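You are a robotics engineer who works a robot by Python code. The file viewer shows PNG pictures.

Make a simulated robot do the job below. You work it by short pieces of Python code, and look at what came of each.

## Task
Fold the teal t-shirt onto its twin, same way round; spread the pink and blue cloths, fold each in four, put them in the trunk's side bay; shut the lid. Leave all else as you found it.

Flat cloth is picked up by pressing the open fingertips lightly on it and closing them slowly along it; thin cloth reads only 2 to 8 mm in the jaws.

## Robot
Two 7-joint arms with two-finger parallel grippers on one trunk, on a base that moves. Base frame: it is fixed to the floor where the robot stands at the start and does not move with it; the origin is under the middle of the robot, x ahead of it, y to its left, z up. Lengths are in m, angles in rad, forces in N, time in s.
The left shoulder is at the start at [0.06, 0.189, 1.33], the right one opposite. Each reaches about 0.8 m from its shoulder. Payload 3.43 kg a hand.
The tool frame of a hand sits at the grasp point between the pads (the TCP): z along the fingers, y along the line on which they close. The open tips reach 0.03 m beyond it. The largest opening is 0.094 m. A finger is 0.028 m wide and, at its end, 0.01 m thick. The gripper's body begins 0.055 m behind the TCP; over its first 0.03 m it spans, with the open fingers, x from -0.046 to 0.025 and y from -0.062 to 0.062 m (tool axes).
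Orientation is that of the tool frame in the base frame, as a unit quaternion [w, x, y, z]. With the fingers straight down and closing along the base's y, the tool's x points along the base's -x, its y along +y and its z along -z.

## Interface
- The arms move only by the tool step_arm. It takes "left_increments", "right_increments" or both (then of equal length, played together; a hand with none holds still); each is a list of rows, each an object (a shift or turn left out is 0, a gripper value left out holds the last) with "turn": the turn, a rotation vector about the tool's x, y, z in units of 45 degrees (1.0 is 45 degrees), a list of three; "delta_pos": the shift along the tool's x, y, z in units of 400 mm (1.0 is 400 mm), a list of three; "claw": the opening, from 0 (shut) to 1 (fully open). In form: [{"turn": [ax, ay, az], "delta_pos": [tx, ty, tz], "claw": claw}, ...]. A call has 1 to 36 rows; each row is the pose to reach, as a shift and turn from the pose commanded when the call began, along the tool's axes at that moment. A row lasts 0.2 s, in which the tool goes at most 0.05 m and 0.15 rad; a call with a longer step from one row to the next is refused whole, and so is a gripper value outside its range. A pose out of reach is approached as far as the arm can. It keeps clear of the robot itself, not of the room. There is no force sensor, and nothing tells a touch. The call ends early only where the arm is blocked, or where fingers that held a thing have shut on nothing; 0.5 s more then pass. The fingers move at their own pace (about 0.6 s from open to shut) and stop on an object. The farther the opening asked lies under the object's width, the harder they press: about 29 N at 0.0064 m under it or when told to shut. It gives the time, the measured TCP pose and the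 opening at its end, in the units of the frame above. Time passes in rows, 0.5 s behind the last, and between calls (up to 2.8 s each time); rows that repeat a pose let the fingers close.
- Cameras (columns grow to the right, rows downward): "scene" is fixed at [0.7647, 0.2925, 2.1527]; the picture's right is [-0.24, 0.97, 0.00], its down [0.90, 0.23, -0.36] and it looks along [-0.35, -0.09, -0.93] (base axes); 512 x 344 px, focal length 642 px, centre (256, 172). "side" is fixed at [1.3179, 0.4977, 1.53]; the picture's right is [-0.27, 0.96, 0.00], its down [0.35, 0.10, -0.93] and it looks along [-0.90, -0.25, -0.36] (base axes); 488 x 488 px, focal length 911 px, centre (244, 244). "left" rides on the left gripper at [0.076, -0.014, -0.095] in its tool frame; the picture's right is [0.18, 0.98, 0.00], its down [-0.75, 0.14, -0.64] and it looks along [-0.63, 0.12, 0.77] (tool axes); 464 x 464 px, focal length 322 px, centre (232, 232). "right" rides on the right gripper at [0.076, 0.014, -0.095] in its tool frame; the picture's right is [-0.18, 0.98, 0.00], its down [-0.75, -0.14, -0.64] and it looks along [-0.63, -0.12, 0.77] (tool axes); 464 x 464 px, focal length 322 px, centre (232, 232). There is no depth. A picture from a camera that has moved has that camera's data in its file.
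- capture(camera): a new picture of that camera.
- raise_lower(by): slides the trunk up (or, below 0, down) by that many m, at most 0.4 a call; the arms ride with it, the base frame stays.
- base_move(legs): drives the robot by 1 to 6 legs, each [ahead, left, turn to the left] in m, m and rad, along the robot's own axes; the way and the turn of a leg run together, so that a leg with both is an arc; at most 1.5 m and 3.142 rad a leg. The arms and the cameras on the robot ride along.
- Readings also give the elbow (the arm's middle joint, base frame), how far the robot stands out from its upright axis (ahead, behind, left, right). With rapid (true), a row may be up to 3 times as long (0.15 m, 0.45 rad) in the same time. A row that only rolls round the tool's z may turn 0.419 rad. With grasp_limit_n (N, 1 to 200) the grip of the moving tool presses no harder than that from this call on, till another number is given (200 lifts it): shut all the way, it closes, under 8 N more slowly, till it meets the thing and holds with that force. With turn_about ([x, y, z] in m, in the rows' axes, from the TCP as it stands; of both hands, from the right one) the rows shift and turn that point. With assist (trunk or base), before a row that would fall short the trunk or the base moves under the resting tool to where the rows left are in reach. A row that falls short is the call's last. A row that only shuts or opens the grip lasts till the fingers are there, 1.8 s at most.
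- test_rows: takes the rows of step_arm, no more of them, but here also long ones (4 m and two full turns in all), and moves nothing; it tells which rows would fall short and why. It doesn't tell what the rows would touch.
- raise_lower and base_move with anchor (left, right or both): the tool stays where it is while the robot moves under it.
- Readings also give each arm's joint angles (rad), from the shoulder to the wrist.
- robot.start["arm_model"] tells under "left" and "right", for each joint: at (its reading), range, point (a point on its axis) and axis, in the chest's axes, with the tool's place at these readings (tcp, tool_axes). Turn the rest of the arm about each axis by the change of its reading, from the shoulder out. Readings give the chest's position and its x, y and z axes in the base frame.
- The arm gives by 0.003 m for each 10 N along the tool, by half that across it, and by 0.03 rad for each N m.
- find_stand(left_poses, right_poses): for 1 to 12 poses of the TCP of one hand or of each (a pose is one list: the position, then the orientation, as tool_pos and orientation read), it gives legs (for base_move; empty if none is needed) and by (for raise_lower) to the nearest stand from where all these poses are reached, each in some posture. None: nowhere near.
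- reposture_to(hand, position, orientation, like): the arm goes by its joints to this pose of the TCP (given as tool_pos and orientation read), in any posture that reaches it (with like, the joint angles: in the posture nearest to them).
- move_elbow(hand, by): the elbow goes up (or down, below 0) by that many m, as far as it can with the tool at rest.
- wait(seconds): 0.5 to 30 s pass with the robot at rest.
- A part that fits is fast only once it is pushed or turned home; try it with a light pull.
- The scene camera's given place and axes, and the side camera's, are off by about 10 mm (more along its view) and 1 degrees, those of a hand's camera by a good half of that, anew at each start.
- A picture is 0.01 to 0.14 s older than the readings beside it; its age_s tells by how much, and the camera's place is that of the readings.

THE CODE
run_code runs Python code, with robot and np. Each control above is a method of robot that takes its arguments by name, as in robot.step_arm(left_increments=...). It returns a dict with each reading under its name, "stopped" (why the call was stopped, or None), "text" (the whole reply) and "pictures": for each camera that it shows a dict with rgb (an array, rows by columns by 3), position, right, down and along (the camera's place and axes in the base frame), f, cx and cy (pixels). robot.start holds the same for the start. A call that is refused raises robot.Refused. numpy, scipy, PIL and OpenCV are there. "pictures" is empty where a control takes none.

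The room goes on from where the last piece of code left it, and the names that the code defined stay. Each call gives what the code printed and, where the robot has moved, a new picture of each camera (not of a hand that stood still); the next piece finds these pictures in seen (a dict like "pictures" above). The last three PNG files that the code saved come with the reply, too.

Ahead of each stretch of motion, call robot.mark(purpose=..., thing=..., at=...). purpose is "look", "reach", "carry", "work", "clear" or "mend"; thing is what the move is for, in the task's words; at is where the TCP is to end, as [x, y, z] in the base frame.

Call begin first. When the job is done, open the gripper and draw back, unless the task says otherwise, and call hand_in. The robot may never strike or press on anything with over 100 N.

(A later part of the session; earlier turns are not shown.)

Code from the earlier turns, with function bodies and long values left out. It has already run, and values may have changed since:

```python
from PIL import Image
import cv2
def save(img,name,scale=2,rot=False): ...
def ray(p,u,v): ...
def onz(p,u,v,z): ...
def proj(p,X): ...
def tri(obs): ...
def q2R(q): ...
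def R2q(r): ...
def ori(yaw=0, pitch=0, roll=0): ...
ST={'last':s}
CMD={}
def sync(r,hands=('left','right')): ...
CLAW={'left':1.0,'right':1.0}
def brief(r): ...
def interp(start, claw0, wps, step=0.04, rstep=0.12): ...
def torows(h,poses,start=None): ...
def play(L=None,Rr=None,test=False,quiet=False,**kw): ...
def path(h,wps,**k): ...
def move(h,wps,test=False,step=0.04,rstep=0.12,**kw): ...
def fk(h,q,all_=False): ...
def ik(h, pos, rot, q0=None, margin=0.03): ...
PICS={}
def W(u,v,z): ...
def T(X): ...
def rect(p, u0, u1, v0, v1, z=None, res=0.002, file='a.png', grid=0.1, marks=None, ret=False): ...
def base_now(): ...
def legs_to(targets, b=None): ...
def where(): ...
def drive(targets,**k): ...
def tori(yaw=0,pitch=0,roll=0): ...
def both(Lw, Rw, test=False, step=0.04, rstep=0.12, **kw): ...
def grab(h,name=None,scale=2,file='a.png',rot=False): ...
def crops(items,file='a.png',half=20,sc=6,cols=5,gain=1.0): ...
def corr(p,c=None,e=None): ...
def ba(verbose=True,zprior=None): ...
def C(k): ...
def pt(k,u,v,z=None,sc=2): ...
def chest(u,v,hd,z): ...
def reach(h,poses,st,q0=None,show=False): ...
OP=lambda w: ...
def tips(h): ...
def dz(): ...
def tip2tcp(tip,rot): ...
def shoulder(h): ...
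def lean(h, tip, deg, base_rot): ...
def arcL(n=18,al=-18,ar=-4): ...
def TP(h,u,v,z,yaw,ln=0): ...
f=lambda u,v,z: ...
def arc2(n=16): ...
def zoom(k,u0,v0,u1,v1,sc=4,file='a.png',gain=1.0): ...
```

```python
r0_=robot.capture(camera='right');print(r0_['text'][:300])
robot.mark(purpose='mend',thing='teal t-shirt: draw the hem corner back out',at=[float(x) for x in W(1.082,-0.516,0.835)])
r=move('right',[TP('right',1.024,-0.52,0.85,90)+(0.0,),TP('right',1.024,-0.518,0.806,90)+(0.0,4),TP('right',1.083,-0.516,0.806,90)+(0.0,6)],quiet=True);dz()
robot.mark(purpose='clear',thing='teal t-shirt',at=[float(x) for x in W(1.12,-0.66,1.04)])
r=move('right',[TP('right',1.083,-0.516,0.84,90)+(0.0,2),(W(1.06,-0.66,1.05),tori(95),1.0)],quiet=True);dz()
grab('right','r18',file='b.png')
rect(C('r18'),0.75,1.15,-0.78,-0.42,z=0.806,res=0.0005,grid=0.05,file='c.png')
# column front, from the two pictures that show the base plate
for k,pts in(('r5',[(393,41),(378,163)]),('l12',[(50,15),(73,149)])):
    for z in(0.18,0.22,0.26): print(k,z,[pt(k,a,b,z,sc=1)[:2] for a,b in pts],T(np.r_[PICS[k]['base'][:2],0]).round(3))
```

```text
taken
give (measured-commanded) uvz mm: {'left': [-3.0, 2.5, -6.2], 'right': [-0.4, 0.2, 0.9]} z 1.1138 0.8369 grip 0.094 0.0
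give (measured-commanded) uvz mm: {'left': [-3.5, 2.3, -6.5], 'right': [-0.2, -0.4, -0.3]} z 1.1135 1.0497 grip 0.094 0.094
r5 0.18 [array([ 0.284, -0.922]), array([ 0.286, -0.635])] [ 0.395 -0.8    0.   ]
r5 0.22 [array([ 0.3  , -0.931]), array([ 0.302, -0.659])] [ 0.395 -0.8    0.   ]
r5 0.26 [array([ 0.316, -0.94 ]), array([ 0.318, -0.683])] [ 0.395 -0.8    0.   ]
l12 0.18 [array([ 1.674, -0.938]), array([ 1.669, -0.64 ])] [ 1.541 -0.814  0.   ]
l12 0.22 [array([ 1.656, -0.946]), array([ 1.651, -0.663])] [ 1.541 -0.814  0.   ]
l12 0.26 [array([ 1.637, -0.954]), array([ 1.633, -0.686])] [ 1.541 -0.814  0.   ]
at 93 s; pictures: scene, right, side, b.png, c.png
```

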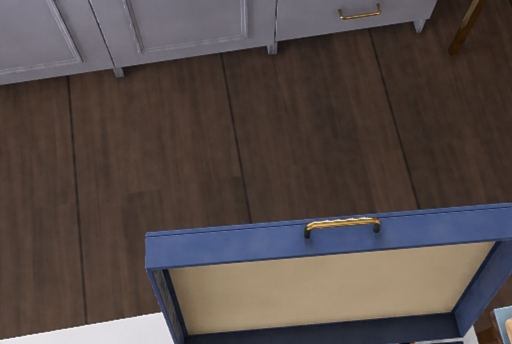

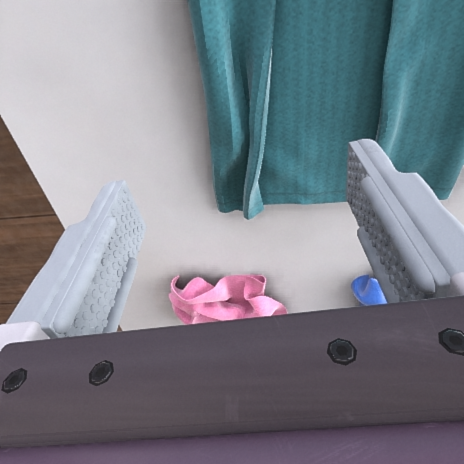

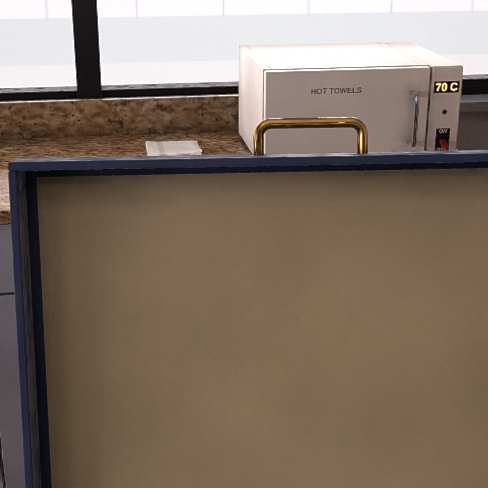

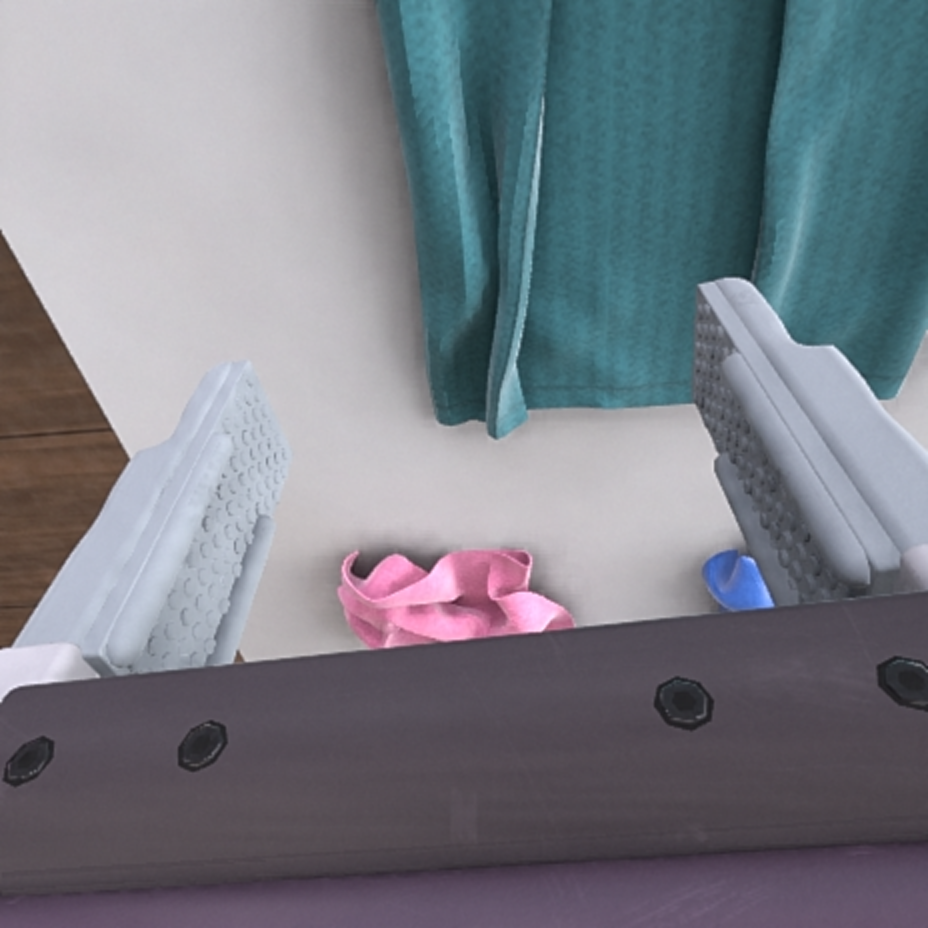

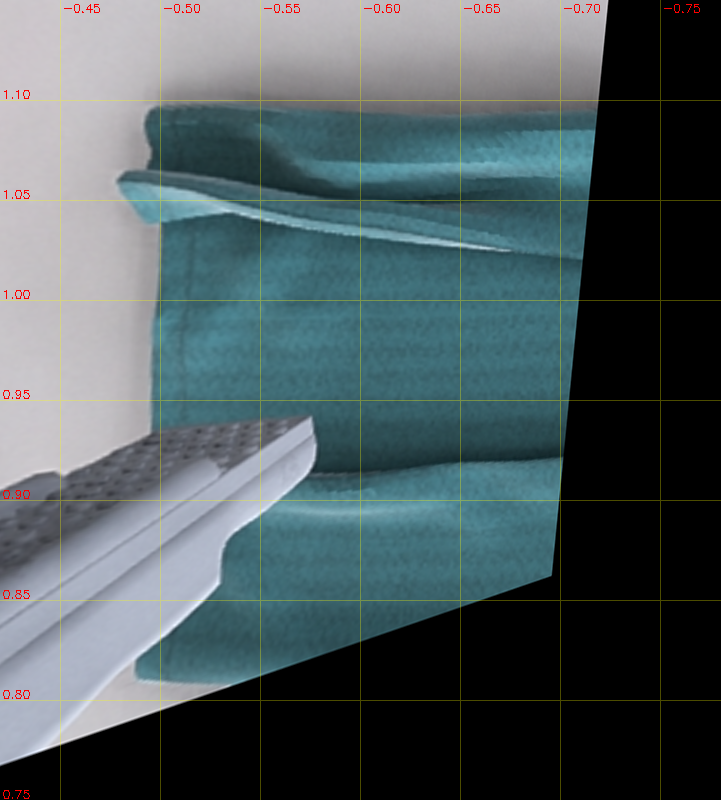

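```python
robot.mark(purpose='reach',thing='teal t-shirt, collar end',at=[float(x) for x in W(1.08,-1.09,0.84)])
r=drive([(1.70,-1.17,180),(1.27,-1.60,90),(0.99,-1.56,90),(0.96,-1.43,90)])
Lw=[(W(0.865,-1.08,0.93),tori(0),0.0)];Rw=[(W(1.075,-1.08,0.93),tori(0),0.0)]
t=both(Lw,Rw,test=True)
if 'every row' in t['text']:
    r=both(Lw,Rw);dz()
    grab('left','l19',file=None);grab('right','r19',file=None)
    rect(C('l19'),0.75,1.2,-1.28,-0.85,z=0.806,res=0.0006,grid=0.05,marks=tips('left'),file='a.png')
    rect(C('r19'),0.9,1.35,-1.28,-0.85,z=0.806,res=0.0006,grid=0.05,marks=tips('right'),file='b.png')
```

```text
[[-1.590e-01  3.560e-01  1.000e-03]
 [ 0.000e+00  6.750e-01 -1.571e+00]
 [ 4.000e-02  2.800e-01  0.000e+00]
 [ 1.300e-01  3.000e-02  0.000e+00]]
None
base u,v,hd [ 0.973 -1.405] 88.5 chest z 1.2155
  left uvz [ 0.6706 -0.8841  1.1141] grip 0.094
  right uvz [ 1.1366 -0.9288  1.0501] grip 0.094
every row is in reach
t 104.8 stopped None base [1.4624, -0.8853, 1.966] chest z 1.2154
  left [1.2322, -0.6318, 0.9305] [0.001, -0.21, 0.978, -0.001] grip 0.0 q [-0.278, 0.421, 0.663, 2.004, 0.033, 0.056, -1.297] cmd [ 1.2306 -0.6327  0.93  ]
  right [1.4223, -0.5455, 0.9295] [-0.002, -0.21, 0.978, -0.001] grip 0.0 q [-0.339, 0.407, 0.707, 1.925, 0.03, 0.101, 1.852] cmd [ 1.4223 -0.5469  0.93  ]
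give (measured-commanded) uvz mm: {'left': [1.8, 0.1, 0.5], 'right': [0.6, 1.3, -0.5]} z 0.9305 0.9295 grip 0.0 0.0
at 105 s; pictures: scene, right, left, side, a.png, b.png
```

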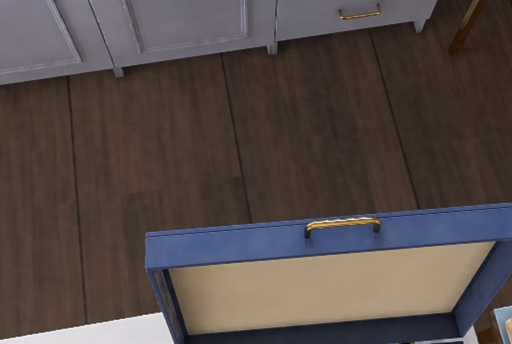

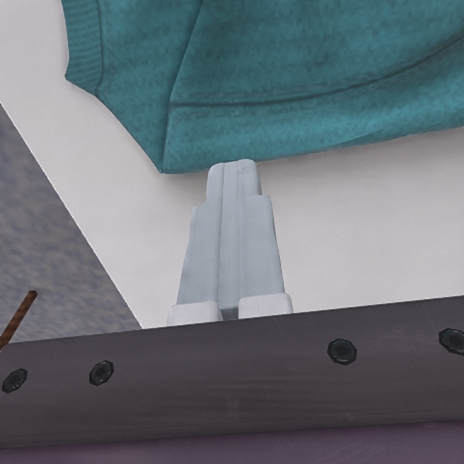

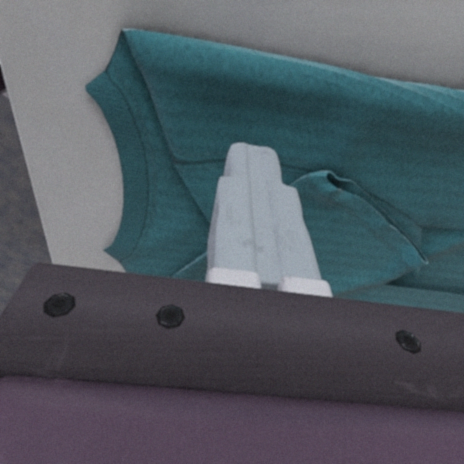

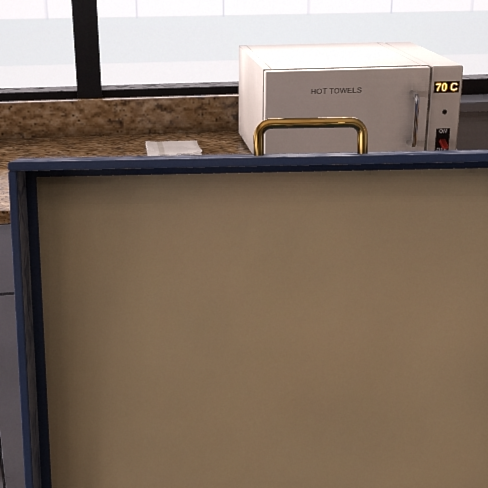

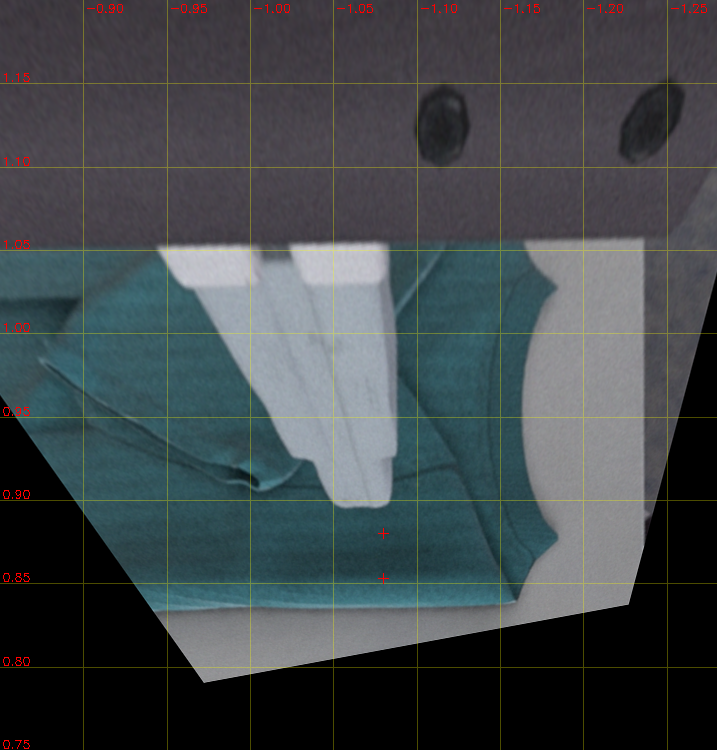

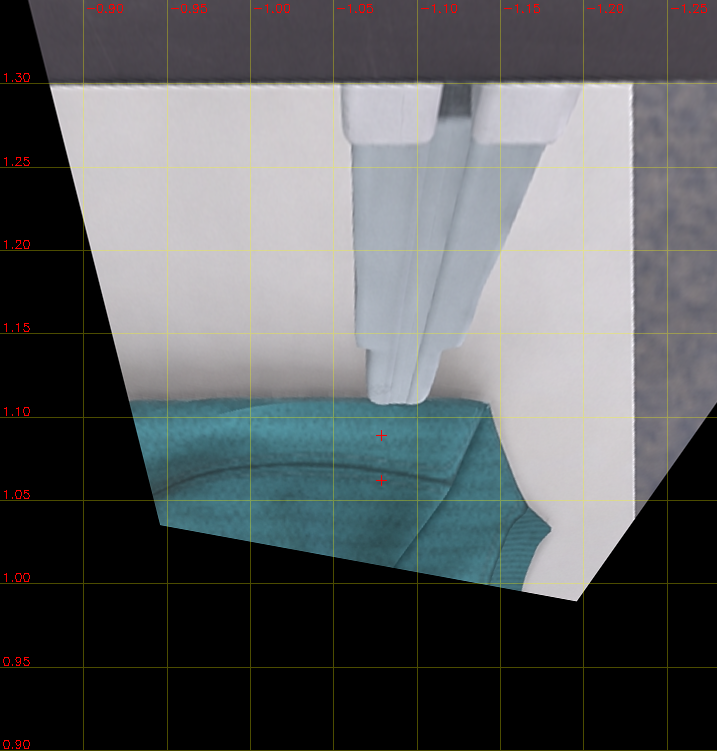

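```python
robot.mark(purpose='work',thing='teal t-shirt: draw the strip nearer',at=[float(x) for x in W(1.085,-1.165,0.834)])
Lw=[TP('left',0.862,-1.10,0.83,0)+(0.0,),TP('left',0.862,-1.10,0.801,0)+(0.0,3),TP('left',0.861,-1.165,0.801,0)+(0.0,6)]
Rw=[TP('right',1.085,-1.095,0.83,0)+(0.0,),TP('right',1.085,-1.095,0.8045,0)+(0.0,3),TP('right',1.086,-1.160,0.8045,0)+(0.0,6)]
def both(Lw,Rw,test=False,step=0.04,rstep=0.12,**kw):
    L=[];Rr=[];sl=(CMD['left'],CLAW['left']);sr=(CMD['right'],CLAW['right'])
    for a,b in zip(Lw,Rw):
        a=list(a)+[None]*(3-len(a));b=list(b)+[None]*(3-len(b))
        n=max(len(interp(sl[0],sl[1],[a],step,rstep)),len(interp(sr[0],sr[1],[b],step,rstep)))
        pa=interp(sl[0],sl[1],[a[:3]+[n]],step,rstep);pb=interp(sr[0],sr[1],[b[:3]+[n]],step,rstep)
        L+=pa;Rr+=pb;sl=(pa[-1][:2],pa[-1][2]);sr=(pb[-1][:2],pb[-1][2])
    return play(L,Rr,test=test,**kw)
def ok(t): return 'every row' in t['text']
if ok(both(Lw,Rw,test=True)):
    both(Lw[:2],Rw[:2],quiet=True);dz()
    both(Lw[2:],Rw[2:],quiet=True);dz()
    grab('left','l20',file=None);grab('right','r20',file=None)
```

```text
every row is in reach
give (measured-commanded) uvz mm: {'left': [1.3, -0.3, 0.3], 'right': [0.2, 1.7, 0.5]} z 0.8313 0.835 grip 0.0 0.0
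give (measured-commanded) uvz mm: {'left': [1.3, -0.1, 1.3], 'right': [0.4, 2.5, 0.7]} z 0.8323 0.8352 grip 0.0 0.0
at 108 s; pictures: scene, right, left, side
```

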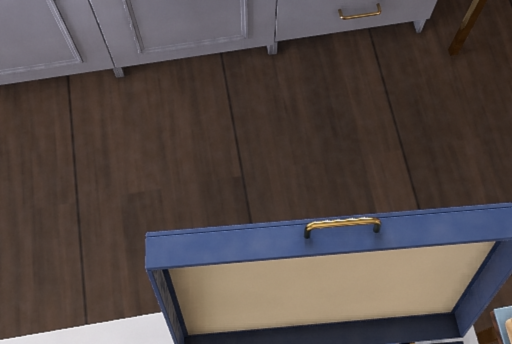

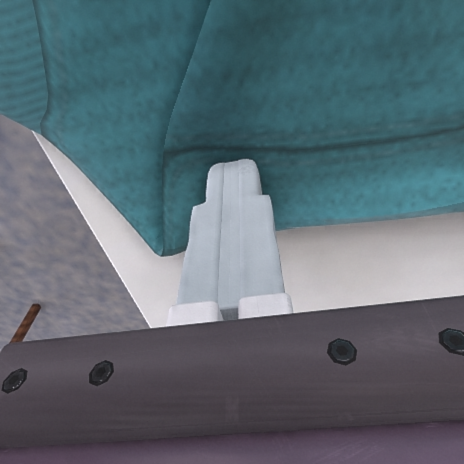

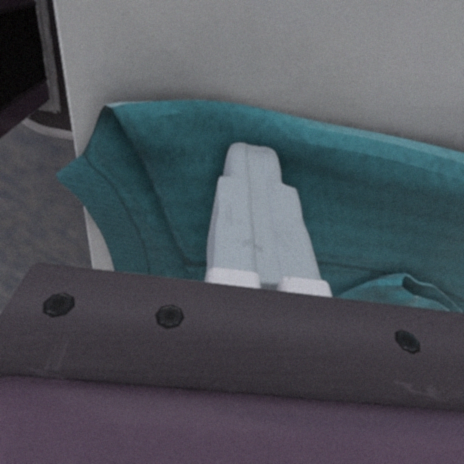

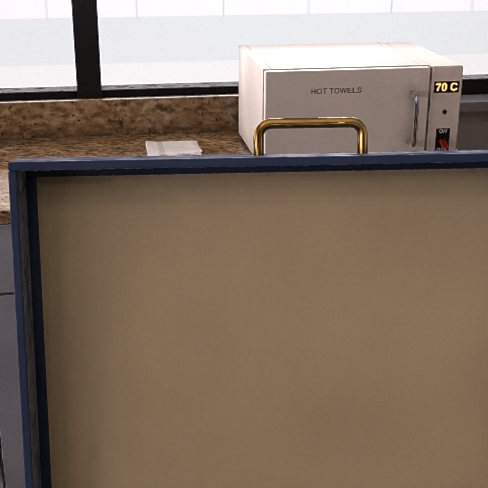

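```python
print('corners',pt('l20',106,106,0.804,sc=1),pt('r20',162,256,0.806,sc=1),'edge',pt('l20',60,30,0.799,sc=1),pt('r20',100,250,0.802,sc=1))
robot.mark(purpose='reach',thing='teal t-shirt, hem corners',at=[float(x) for x in W(1.08,-0.585,0.83)])
Lw=[TP('left',0.861,-1.16,0.85,0)+(0.0,2),(W(0.85,-0.83,0.93),tori(0),OP(0.045))]
Rw=[TP('right',1.086,-1.155,0.85,0)+(0.0,2),(W(1.085,-0.83,0.93),tori(0),OP(0.045))]
if ok(both(Lw,Rw,test=True)):
    both(Lw,Rw,quiet=True)
    drive([(0.96,-1.212,90)])
    grab('left','l21',file=None);grab('right','r21',file=None)
    rect(C('l21'),0.75,1.15,-0.8,-0.45,z=0.806,res=0.0005,grid=0.05,marks=tips('left'),file='a.png')
    rect(C('r21'),0.9,1.25,-0.8,-0.45,z=0.806,res=0.0005,grid=0.05,marks=tips('right'),file='b.png')
```

```text
corners [ 0.843 -1.225  0.804] [ 1.118 -1.203  0.806] edge [ 0.821 -1.241  0.799] [ 1.112 -1.236  0.802]
every row is in reach
[[0.193 0.016 0.025]]
None
base u,v,hd [ 0.956 -1.21 ] 89.9 chest z 1.2158
  left uvz [ 0.8239 -0.6364  0.9299] grip 0.0448
  right uvz [ 1.0573 -0.6288  0.9294] grip 0.0452
at 114 s; pictures: scene, right, left, side, a.png, b.png
```

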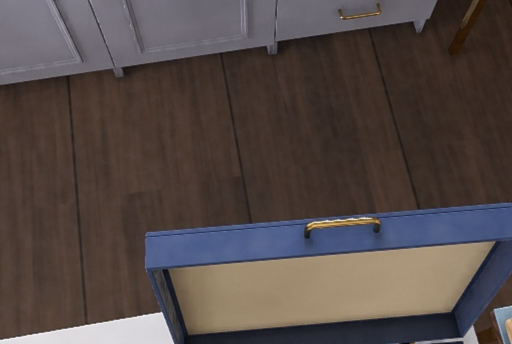

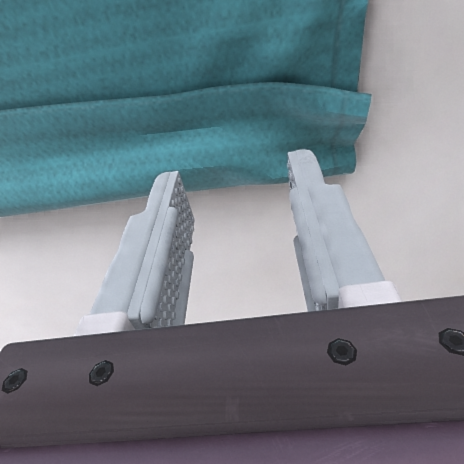

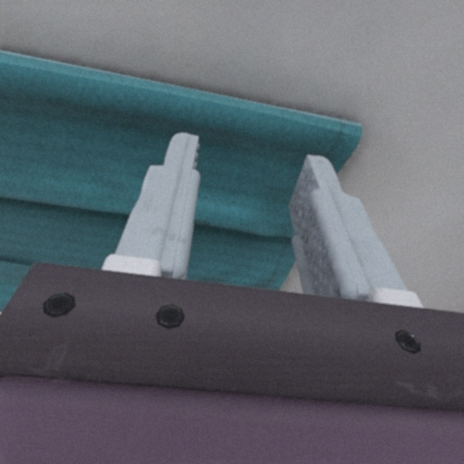

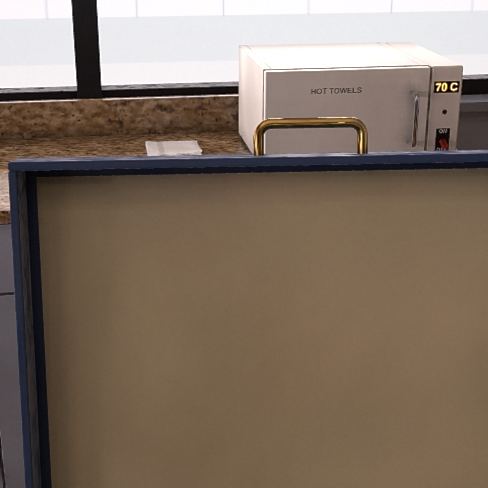

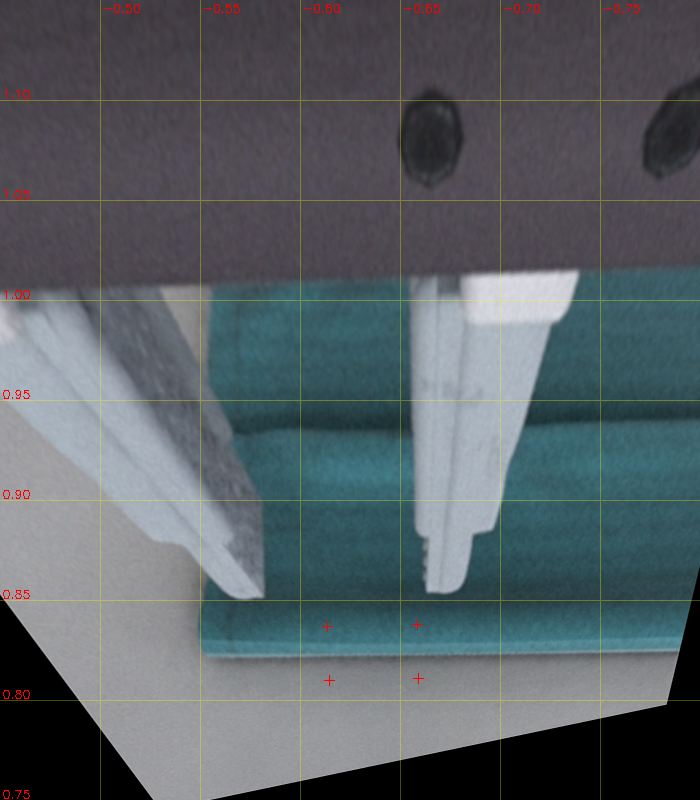

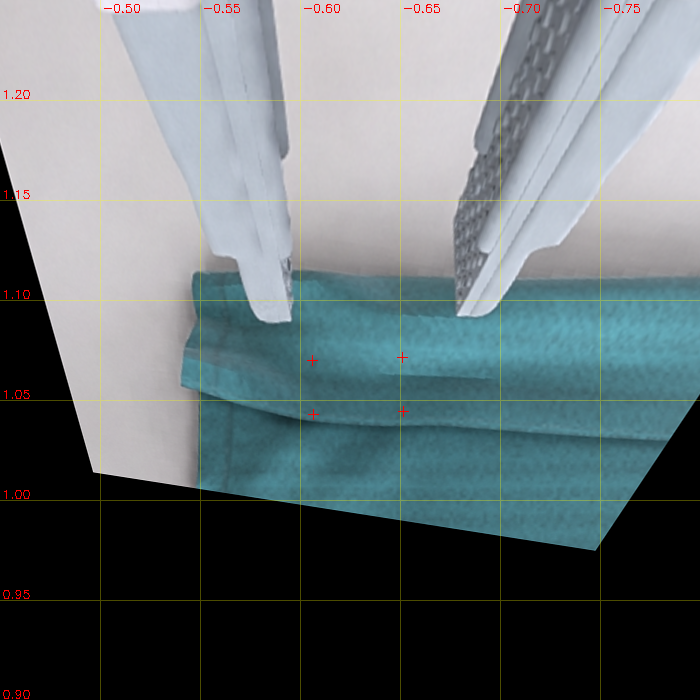

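```python
for ln in(0,3,5,7):
    print(ln);both([TP('left',0.843,-0.577,0.84,0,ln),TP('left',0.843,-0.577,0.80,0,ln)],[TP('right',1.093,-0.574,0.84,0,ln),TP('right',1.093,-0.574,0.803,0,ln)],test=True)
```

```text
0
left hand would fall short: row 3, 4 (row 3: joint 6 at its end (1 is at the shoulder); short by 0.015 m and 0.0 rad; no clear posture reaches the last pose from here; it does with the base 0.1 m ahead and 0.0 to the left; it does with the tool turned by [0.471, 0.209, 0.0] rad about the base axes; with assist the robot looks for a place from which the rows are in reach)
right hand would fall short: row 3, 4 (row 3: joint 6 at its end (1 is at the shoulder); short by 0.019 m and 0.0 rad; no clear posture reaches the last pose from here; it does with the base 0.1 m ahead and 0.0 to the left; it does with the tool turned by [0.192, 0.489, 0.0] rad about the base axes; with assist the robot looks for a place from which the rows are in reach)
3
every row is in reach
5
every row is in reach
7
every row is in reach
at 114 s; pictures: scene, side
```

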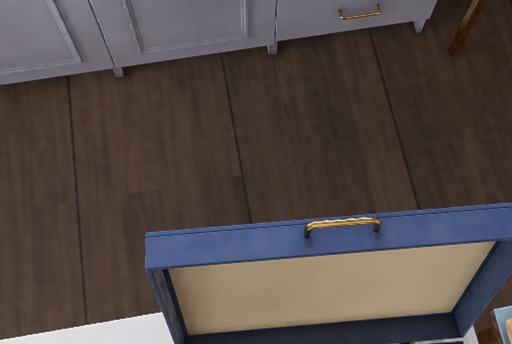

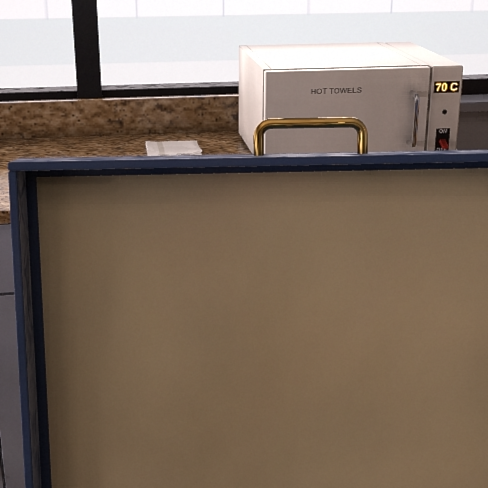

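```python
both([TP('left',0.843,-0.578,0.835,0,3.5),TP('left',0.843,-0.578,0.8005,0,3)+(None,3)],[TP('right',1.093,-0.575,0.835,0,3.5),TP('right',1.093,-0.575,0.8035,0,3)+(None,3)]);dz()
```

```text
t 115.6 stopped None base [1.3669, -0.7145, 1.989] chest z 1.2161
  left [1.0057, -0.1844, 0.8316] [-0.004, -0.208, 0.978, 0.028] grip 0.0448 q [-0.126, 1.66, -0.017, 0.51, -0.005, 0.934, -1.44] cmd [ 1.006  -0.1849  0.8305]
  right [1.233, -0.0791, 0.8373] [-0.01, -0.21, 0.977, 0.026] grip 0.0452 q [-0.098, 1.648, 0.019, 0.45, 0.005, 0.969, 1.66] cmd [ 1.2333 -0.0799  0.8335]
give (measured-commanded) uvz mm: {'left': [-0.1, 0.6, 1.1], 'right': [0.1, 0.9, 3.8]} z 0.8316 0.8373 grip 0.0448 0.0452
at 116 s; pictures: scene, right, left, side
```

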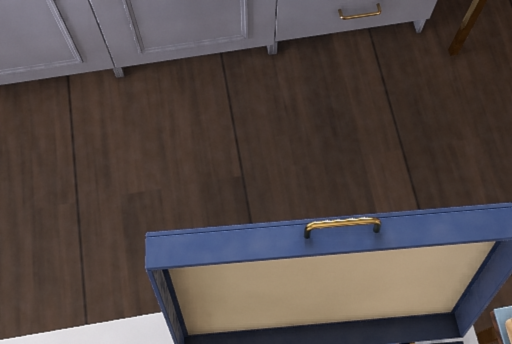

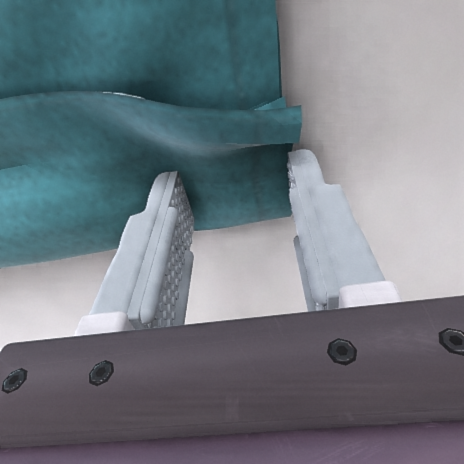

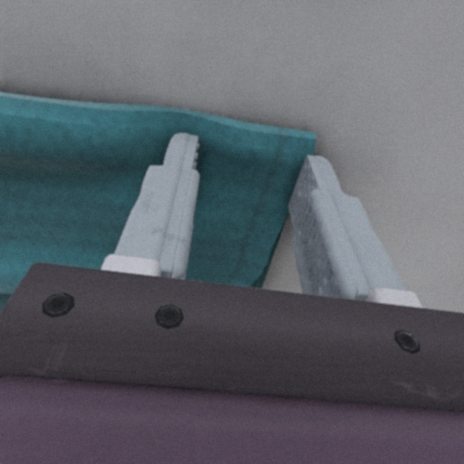

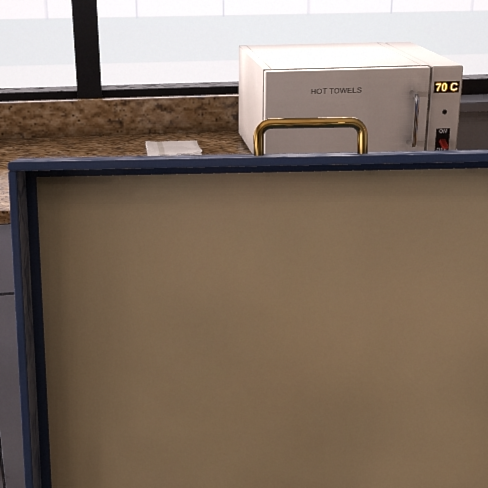

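```python
robot.mark(purpose='work',thing='teal t-shirt: fold the hem up to the collar',at=[float(x) for x in W(1.09,-1.17,0.85)])
both([TP('left',0.843,-0.588,0.7995,0,1.5)+(OP(0.036),2),TP('left',0.843,-0.603,0.7995,0,0)+(0.0,7),(None,None,0.0,2)],[TP('right',1.093,-0.585,0.8045,0,2)+(OP(0.036),2),TP('right',1.093,-0.600,0.8045,0,0)+(0.0,7),(None,None,0.0,2)],quiet=True);dz()
grab('left','l22',file='a.png');grab('right','r22',file='b.png');
```

```text
give (measured-commanded) uvz mm: {'left': [0.3, 1.3, 1.1], 'right': [-0.0, 1.4, 1.8]} z 0.8306 0.8363 grip 0.004 0.0056
at 118 s; pictures: scene, right, left, side, a.png, b.png
```

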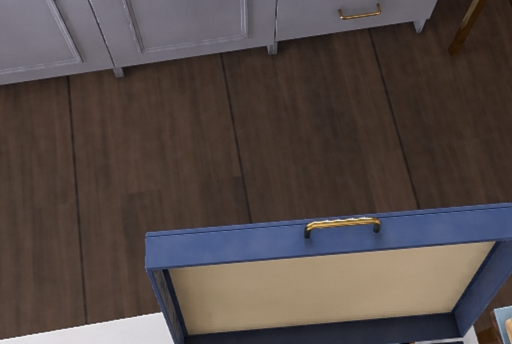

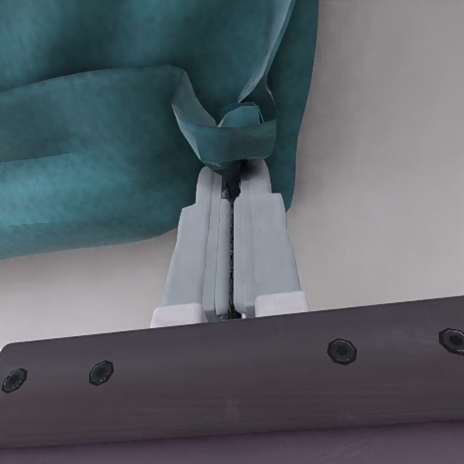

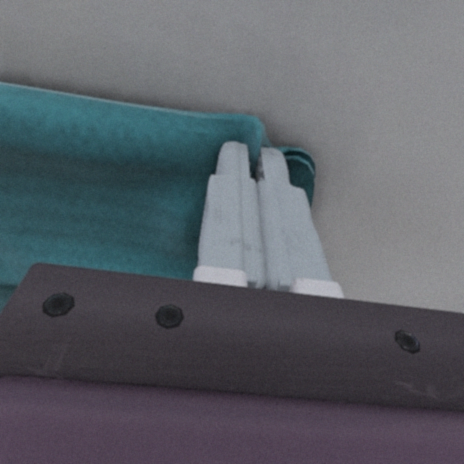

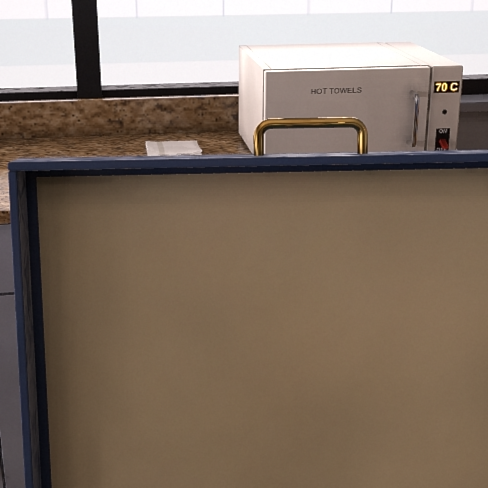

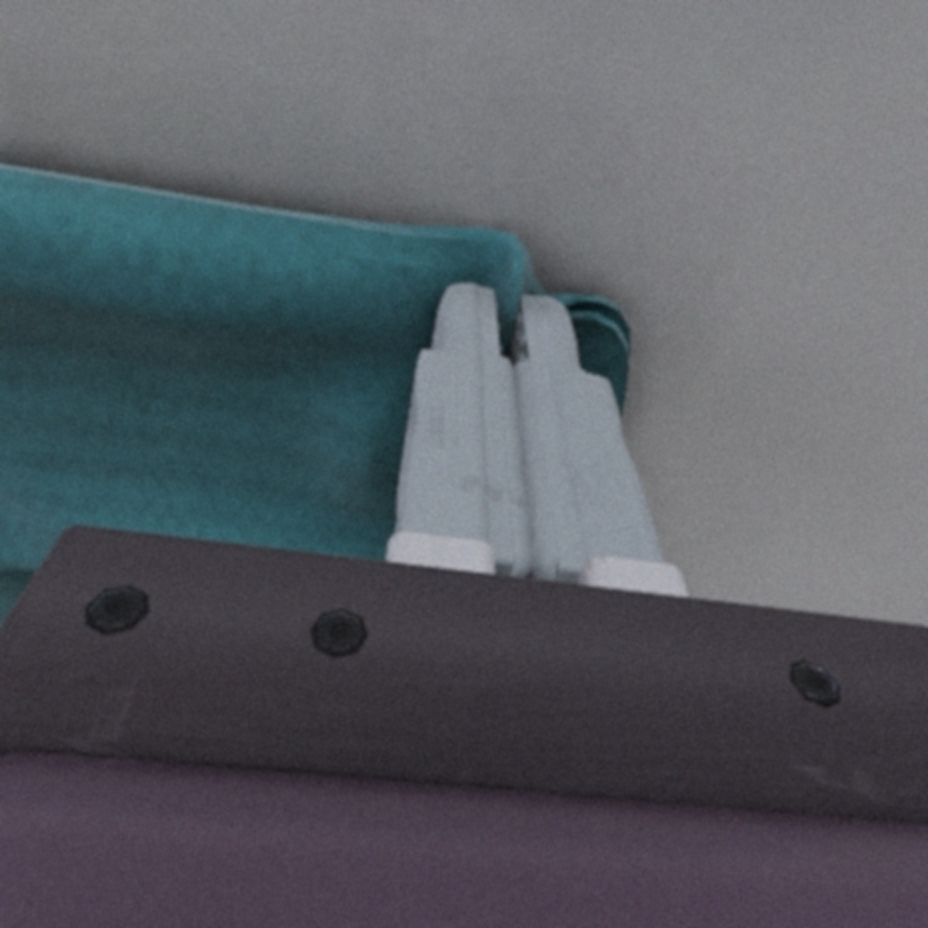

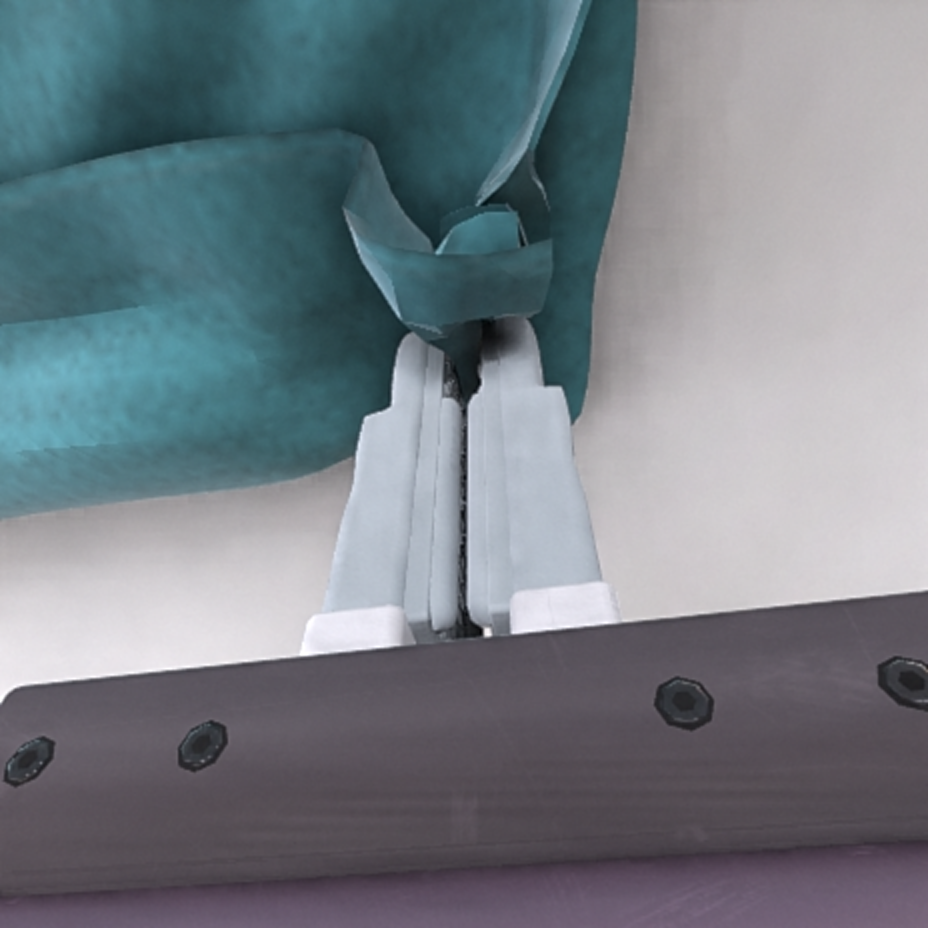

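```python
VF=-0.8875
def arcpts(a0,a1,n,r=0.283,k=0.93): return [(VF+r*np.cos(a),0.803+r*k*np.sin(a)) for a in np.radians(np.linspace(a0,a1,n+1))[1:]]
P=arcpts(0,50,8)
L=[TP('left',0.843-0.003*i/8,v,z,0,4*i/8)+(0.0,) for i,(v,z) in enumerate(P,1)]
Rr=[TP('right',1.093+0.003*i/8,v,z+0.003,0,4*i/8)+(0.0,) for i,(v,z) in enumerate(P,1)]
if ok(play(L,Rr,test=True)):
    play(L,Rr,quiet=True);dz();where()
    grab('left','l23',file='a.png');grab('right','r23',file='b.png')
```

```text
every row is in reach
give (measured-commanded) uvz mm: {'left': [0.5, -0.7, 0.2], 'right': [0.8, -1.4, 1.0]} z 1.0347 1.0385 grip 0.004 0.0032
base u,v,hd [ 0.956 -1.21 ] 89.9 chest z 1.2157
  left uvz [ 0.8402 -0.7083  1.0347] grip 0.004
  right uvz [ 1.0971 -0.7091  1.0385] grip 0.0032
at 121 s; pictures: scene, right, left, side, a.png, b.png
```

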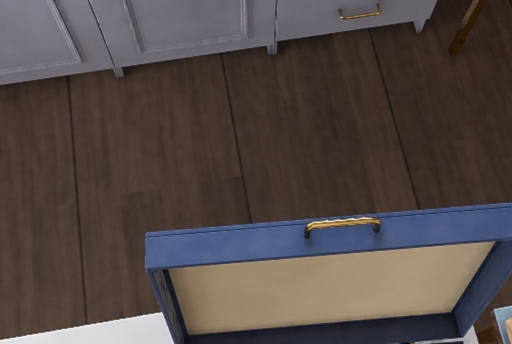

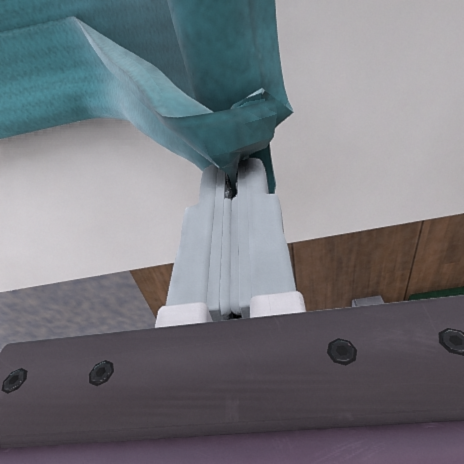

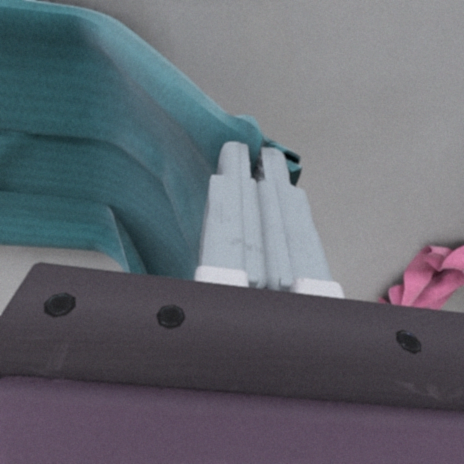

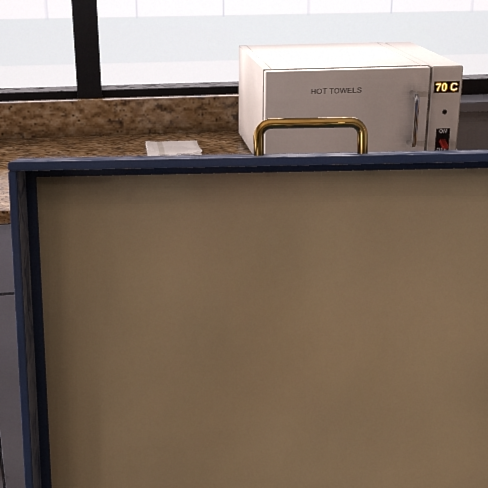

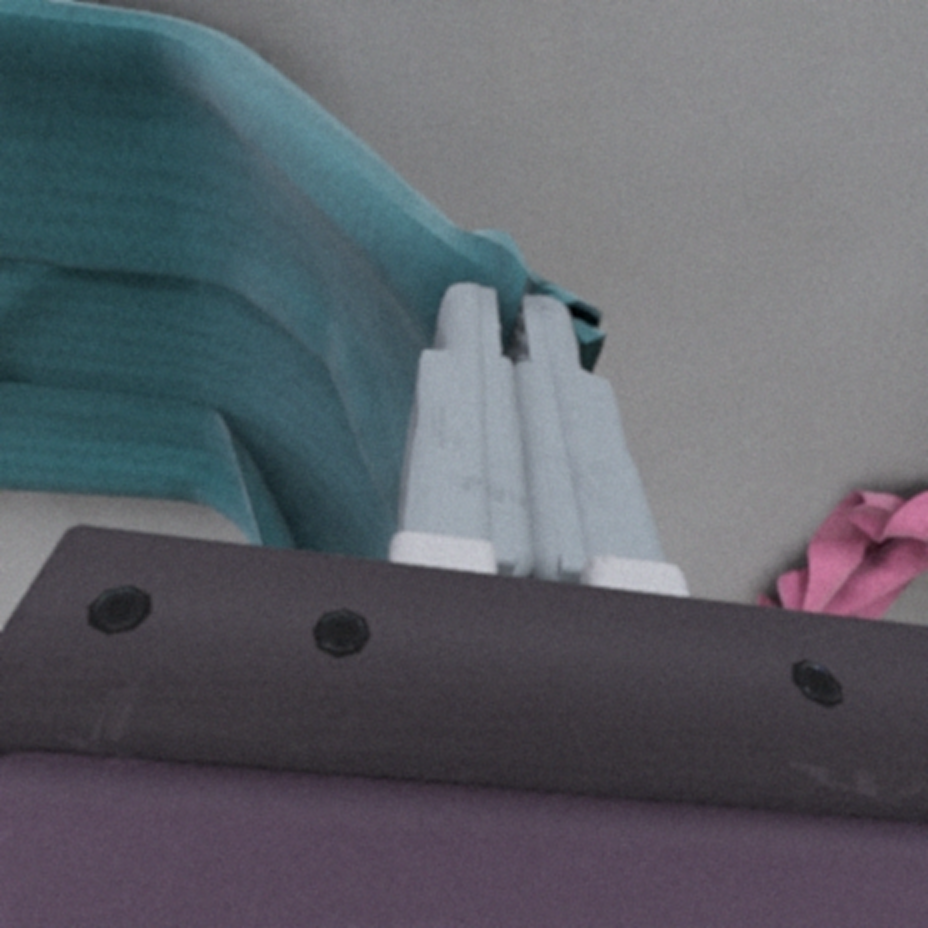

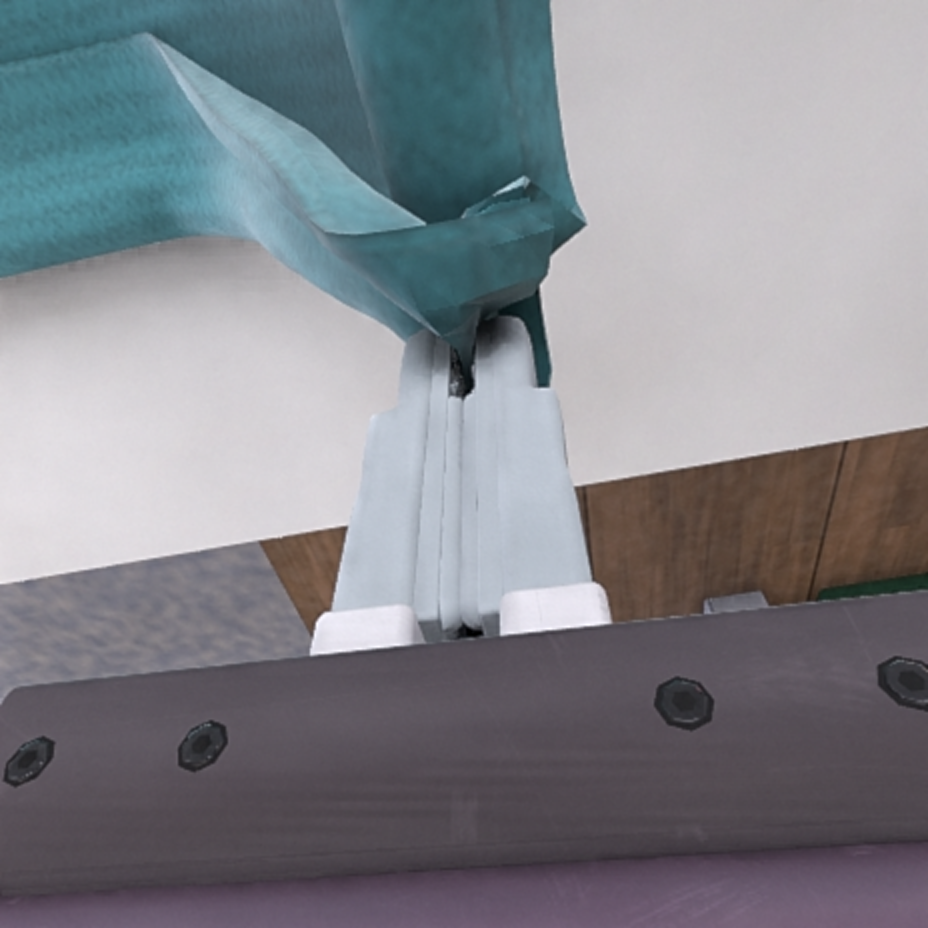

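```python
r=robot.base_move(legs=[[-0.34,0,0]]);sync(r);print(r['stopped']);where()
v0=T(CMD['left'][0])[1]
Lw=[TP('left',0.850,-1.115,0.95,0,10)+(0.0,),TP('left',0.855,-1.155,0.885,0,16)+(0.0,),TP('left',0.857,-1.172,0.826,0,20)+(0.0,3)]
Rw=[TP('right',1.100,-1.11,0.953,0,10)+(0.0,),TP('right',1.103,-1.148,0.888,0,16)+(0.0,),TP('right',1.104,-1.163,0.829,0,20)+(0.0,3)]
if ok(both(Lw,Rw,test=True)) and ST['last']['right_grip_width']>0.002 and ST['last']['left_grip_width']>0.002:
    both(Lw,Rw,quiet=True,step=0.035);dz()
grab('left','l24',file='a.png');grab('right','r24',file='b.png');
```

```text
None
base u,v,hd [ 0.955 -1.542] 89.3 chest z 1.2155
  left uvz [ 0.8406 -1.0423  1.0325] grip 0.004
  right uvz [ 1.0969 -1.0439  1.0364] grip 0.0032
every row is in reach
give (measured-commanded) uvz mm: {'left': [0.1, -3.0, 1.3], 'right': [-0.2, -2.4, 1.2]} z 0.8555 0.8584 grip 0.004 0.0032
at 126 s; pictures: scene, right, left, side, a.png, b.png
```

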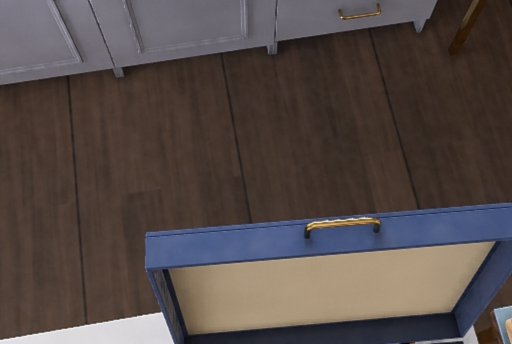

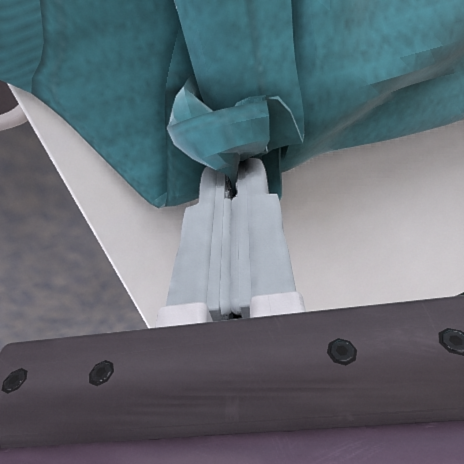

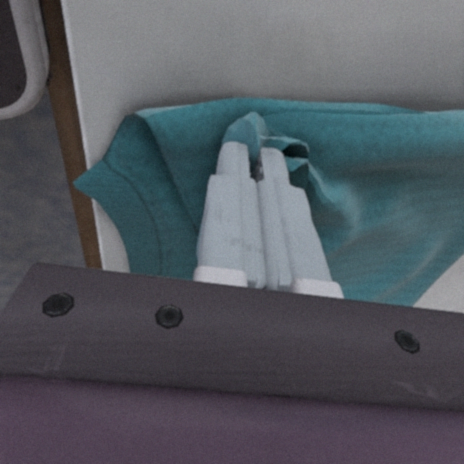

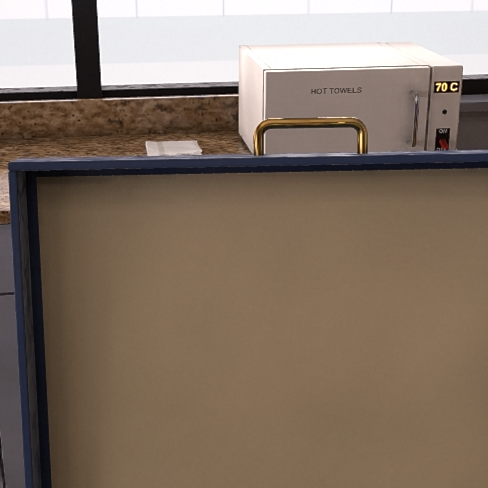

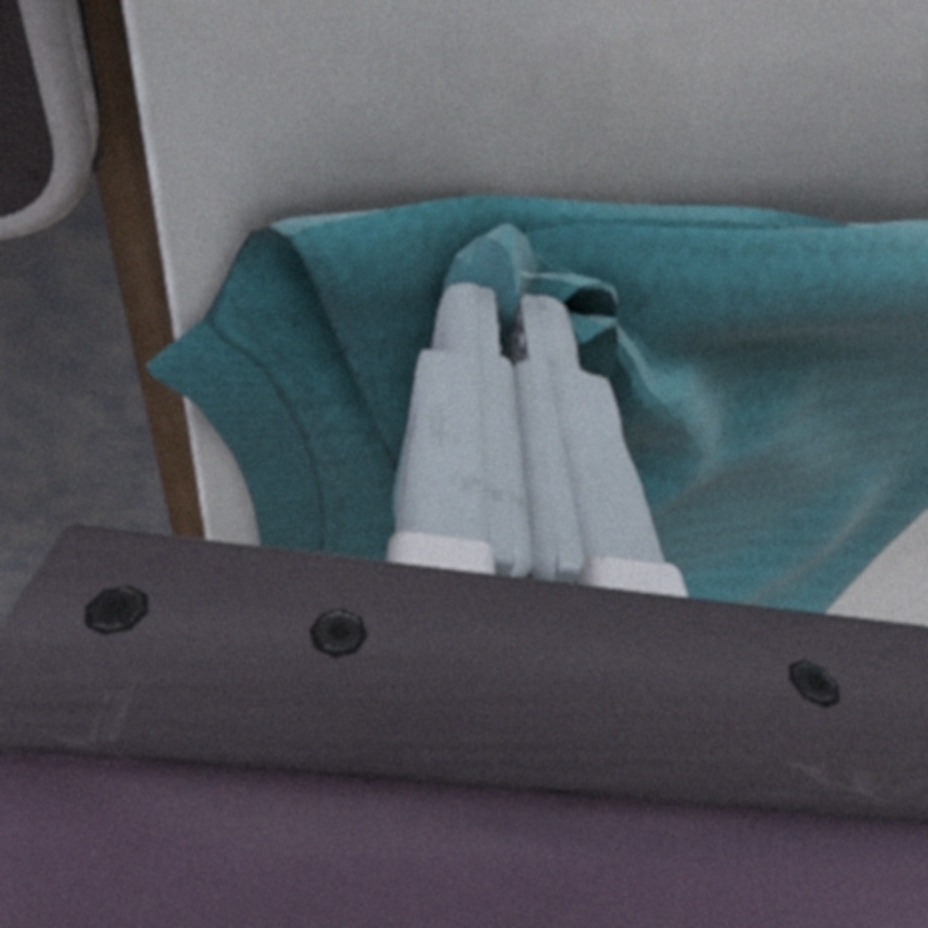

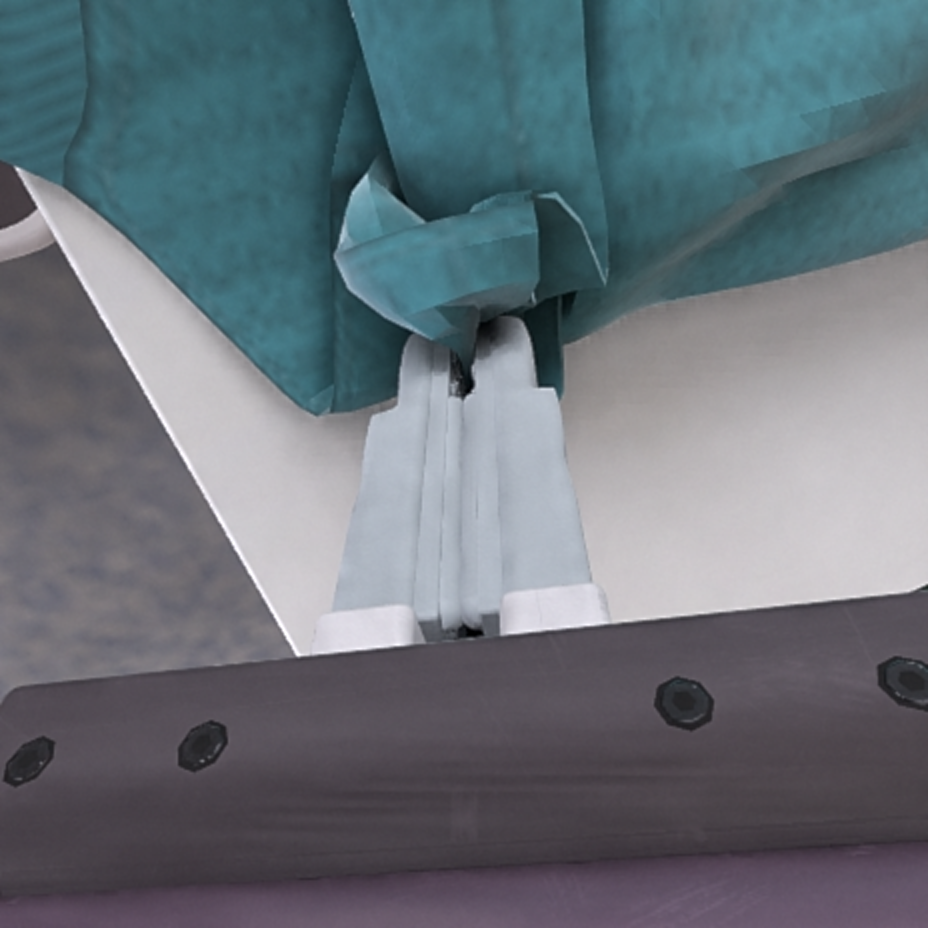

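```python
Lw=[TP('left',0.857,-1.182,0.821,0,10)+(0.0,2),TP('left',0.857,-1.197,0.819,0,0)+(OP(0.026),3),TP('left',0.857,-1.245,0.819,0,0)+(None,5),TP('left',0.857,-1.252,0.86,0,0)+(None,2)]
Rw=[TP('right',1.104,-1.173,0.824,0,10)+(0.0,2),TP('right',1.104,-1.188,0.822,0,0)+(OP(0.026),3),TP('right',1.104,-1.236,0.822,0,0)+(None,5),TP('right',1.104,-1.243,0.863,0,0)+(None,2)]
Lw2=[(W(0.80,-1.11,1.02),tori(0),1.0)];Rw2=[(W(1.04,-1.13,1.02),tori(0),1.0)]
if ok(both(Lw+Lw2,Rw+Rw2,test=True)):
    both(Lw,Rw,quiet=True);grab('left','l25',file=None);grab('right','r25',file=None)
    robot.mark(purpose='clear',thing='teal t-shirt',at=[float(x) for x in W(1.04,-1.13,1.02)])
    both(Lw2,Rw2,quiet=True);dz()
    grab('left','l26',file='a.png');grab('right','r26',file=None)
    rect(C('l26'),0.75,1.2,-1.3,-0.8,z=0.812,res=0.0006,grid=0.05,file='b.png')
    rect(C('r26'),0.9,1.3,-1.3,-0.8,z=0.812,res=0.0006,grid=0.05,file='c.png')
```

```text
every row is in reach
give (measured-commanded) uvz mm: {'left': [0.0, -3.5, 1.4], 'right': [-0.4, -3.0, 1.3]} z 1.0214 1.0213 grip 0.094 0.0936
at 131 s; pictures: scene, right, left, side, a.png, b.png, c.png
```

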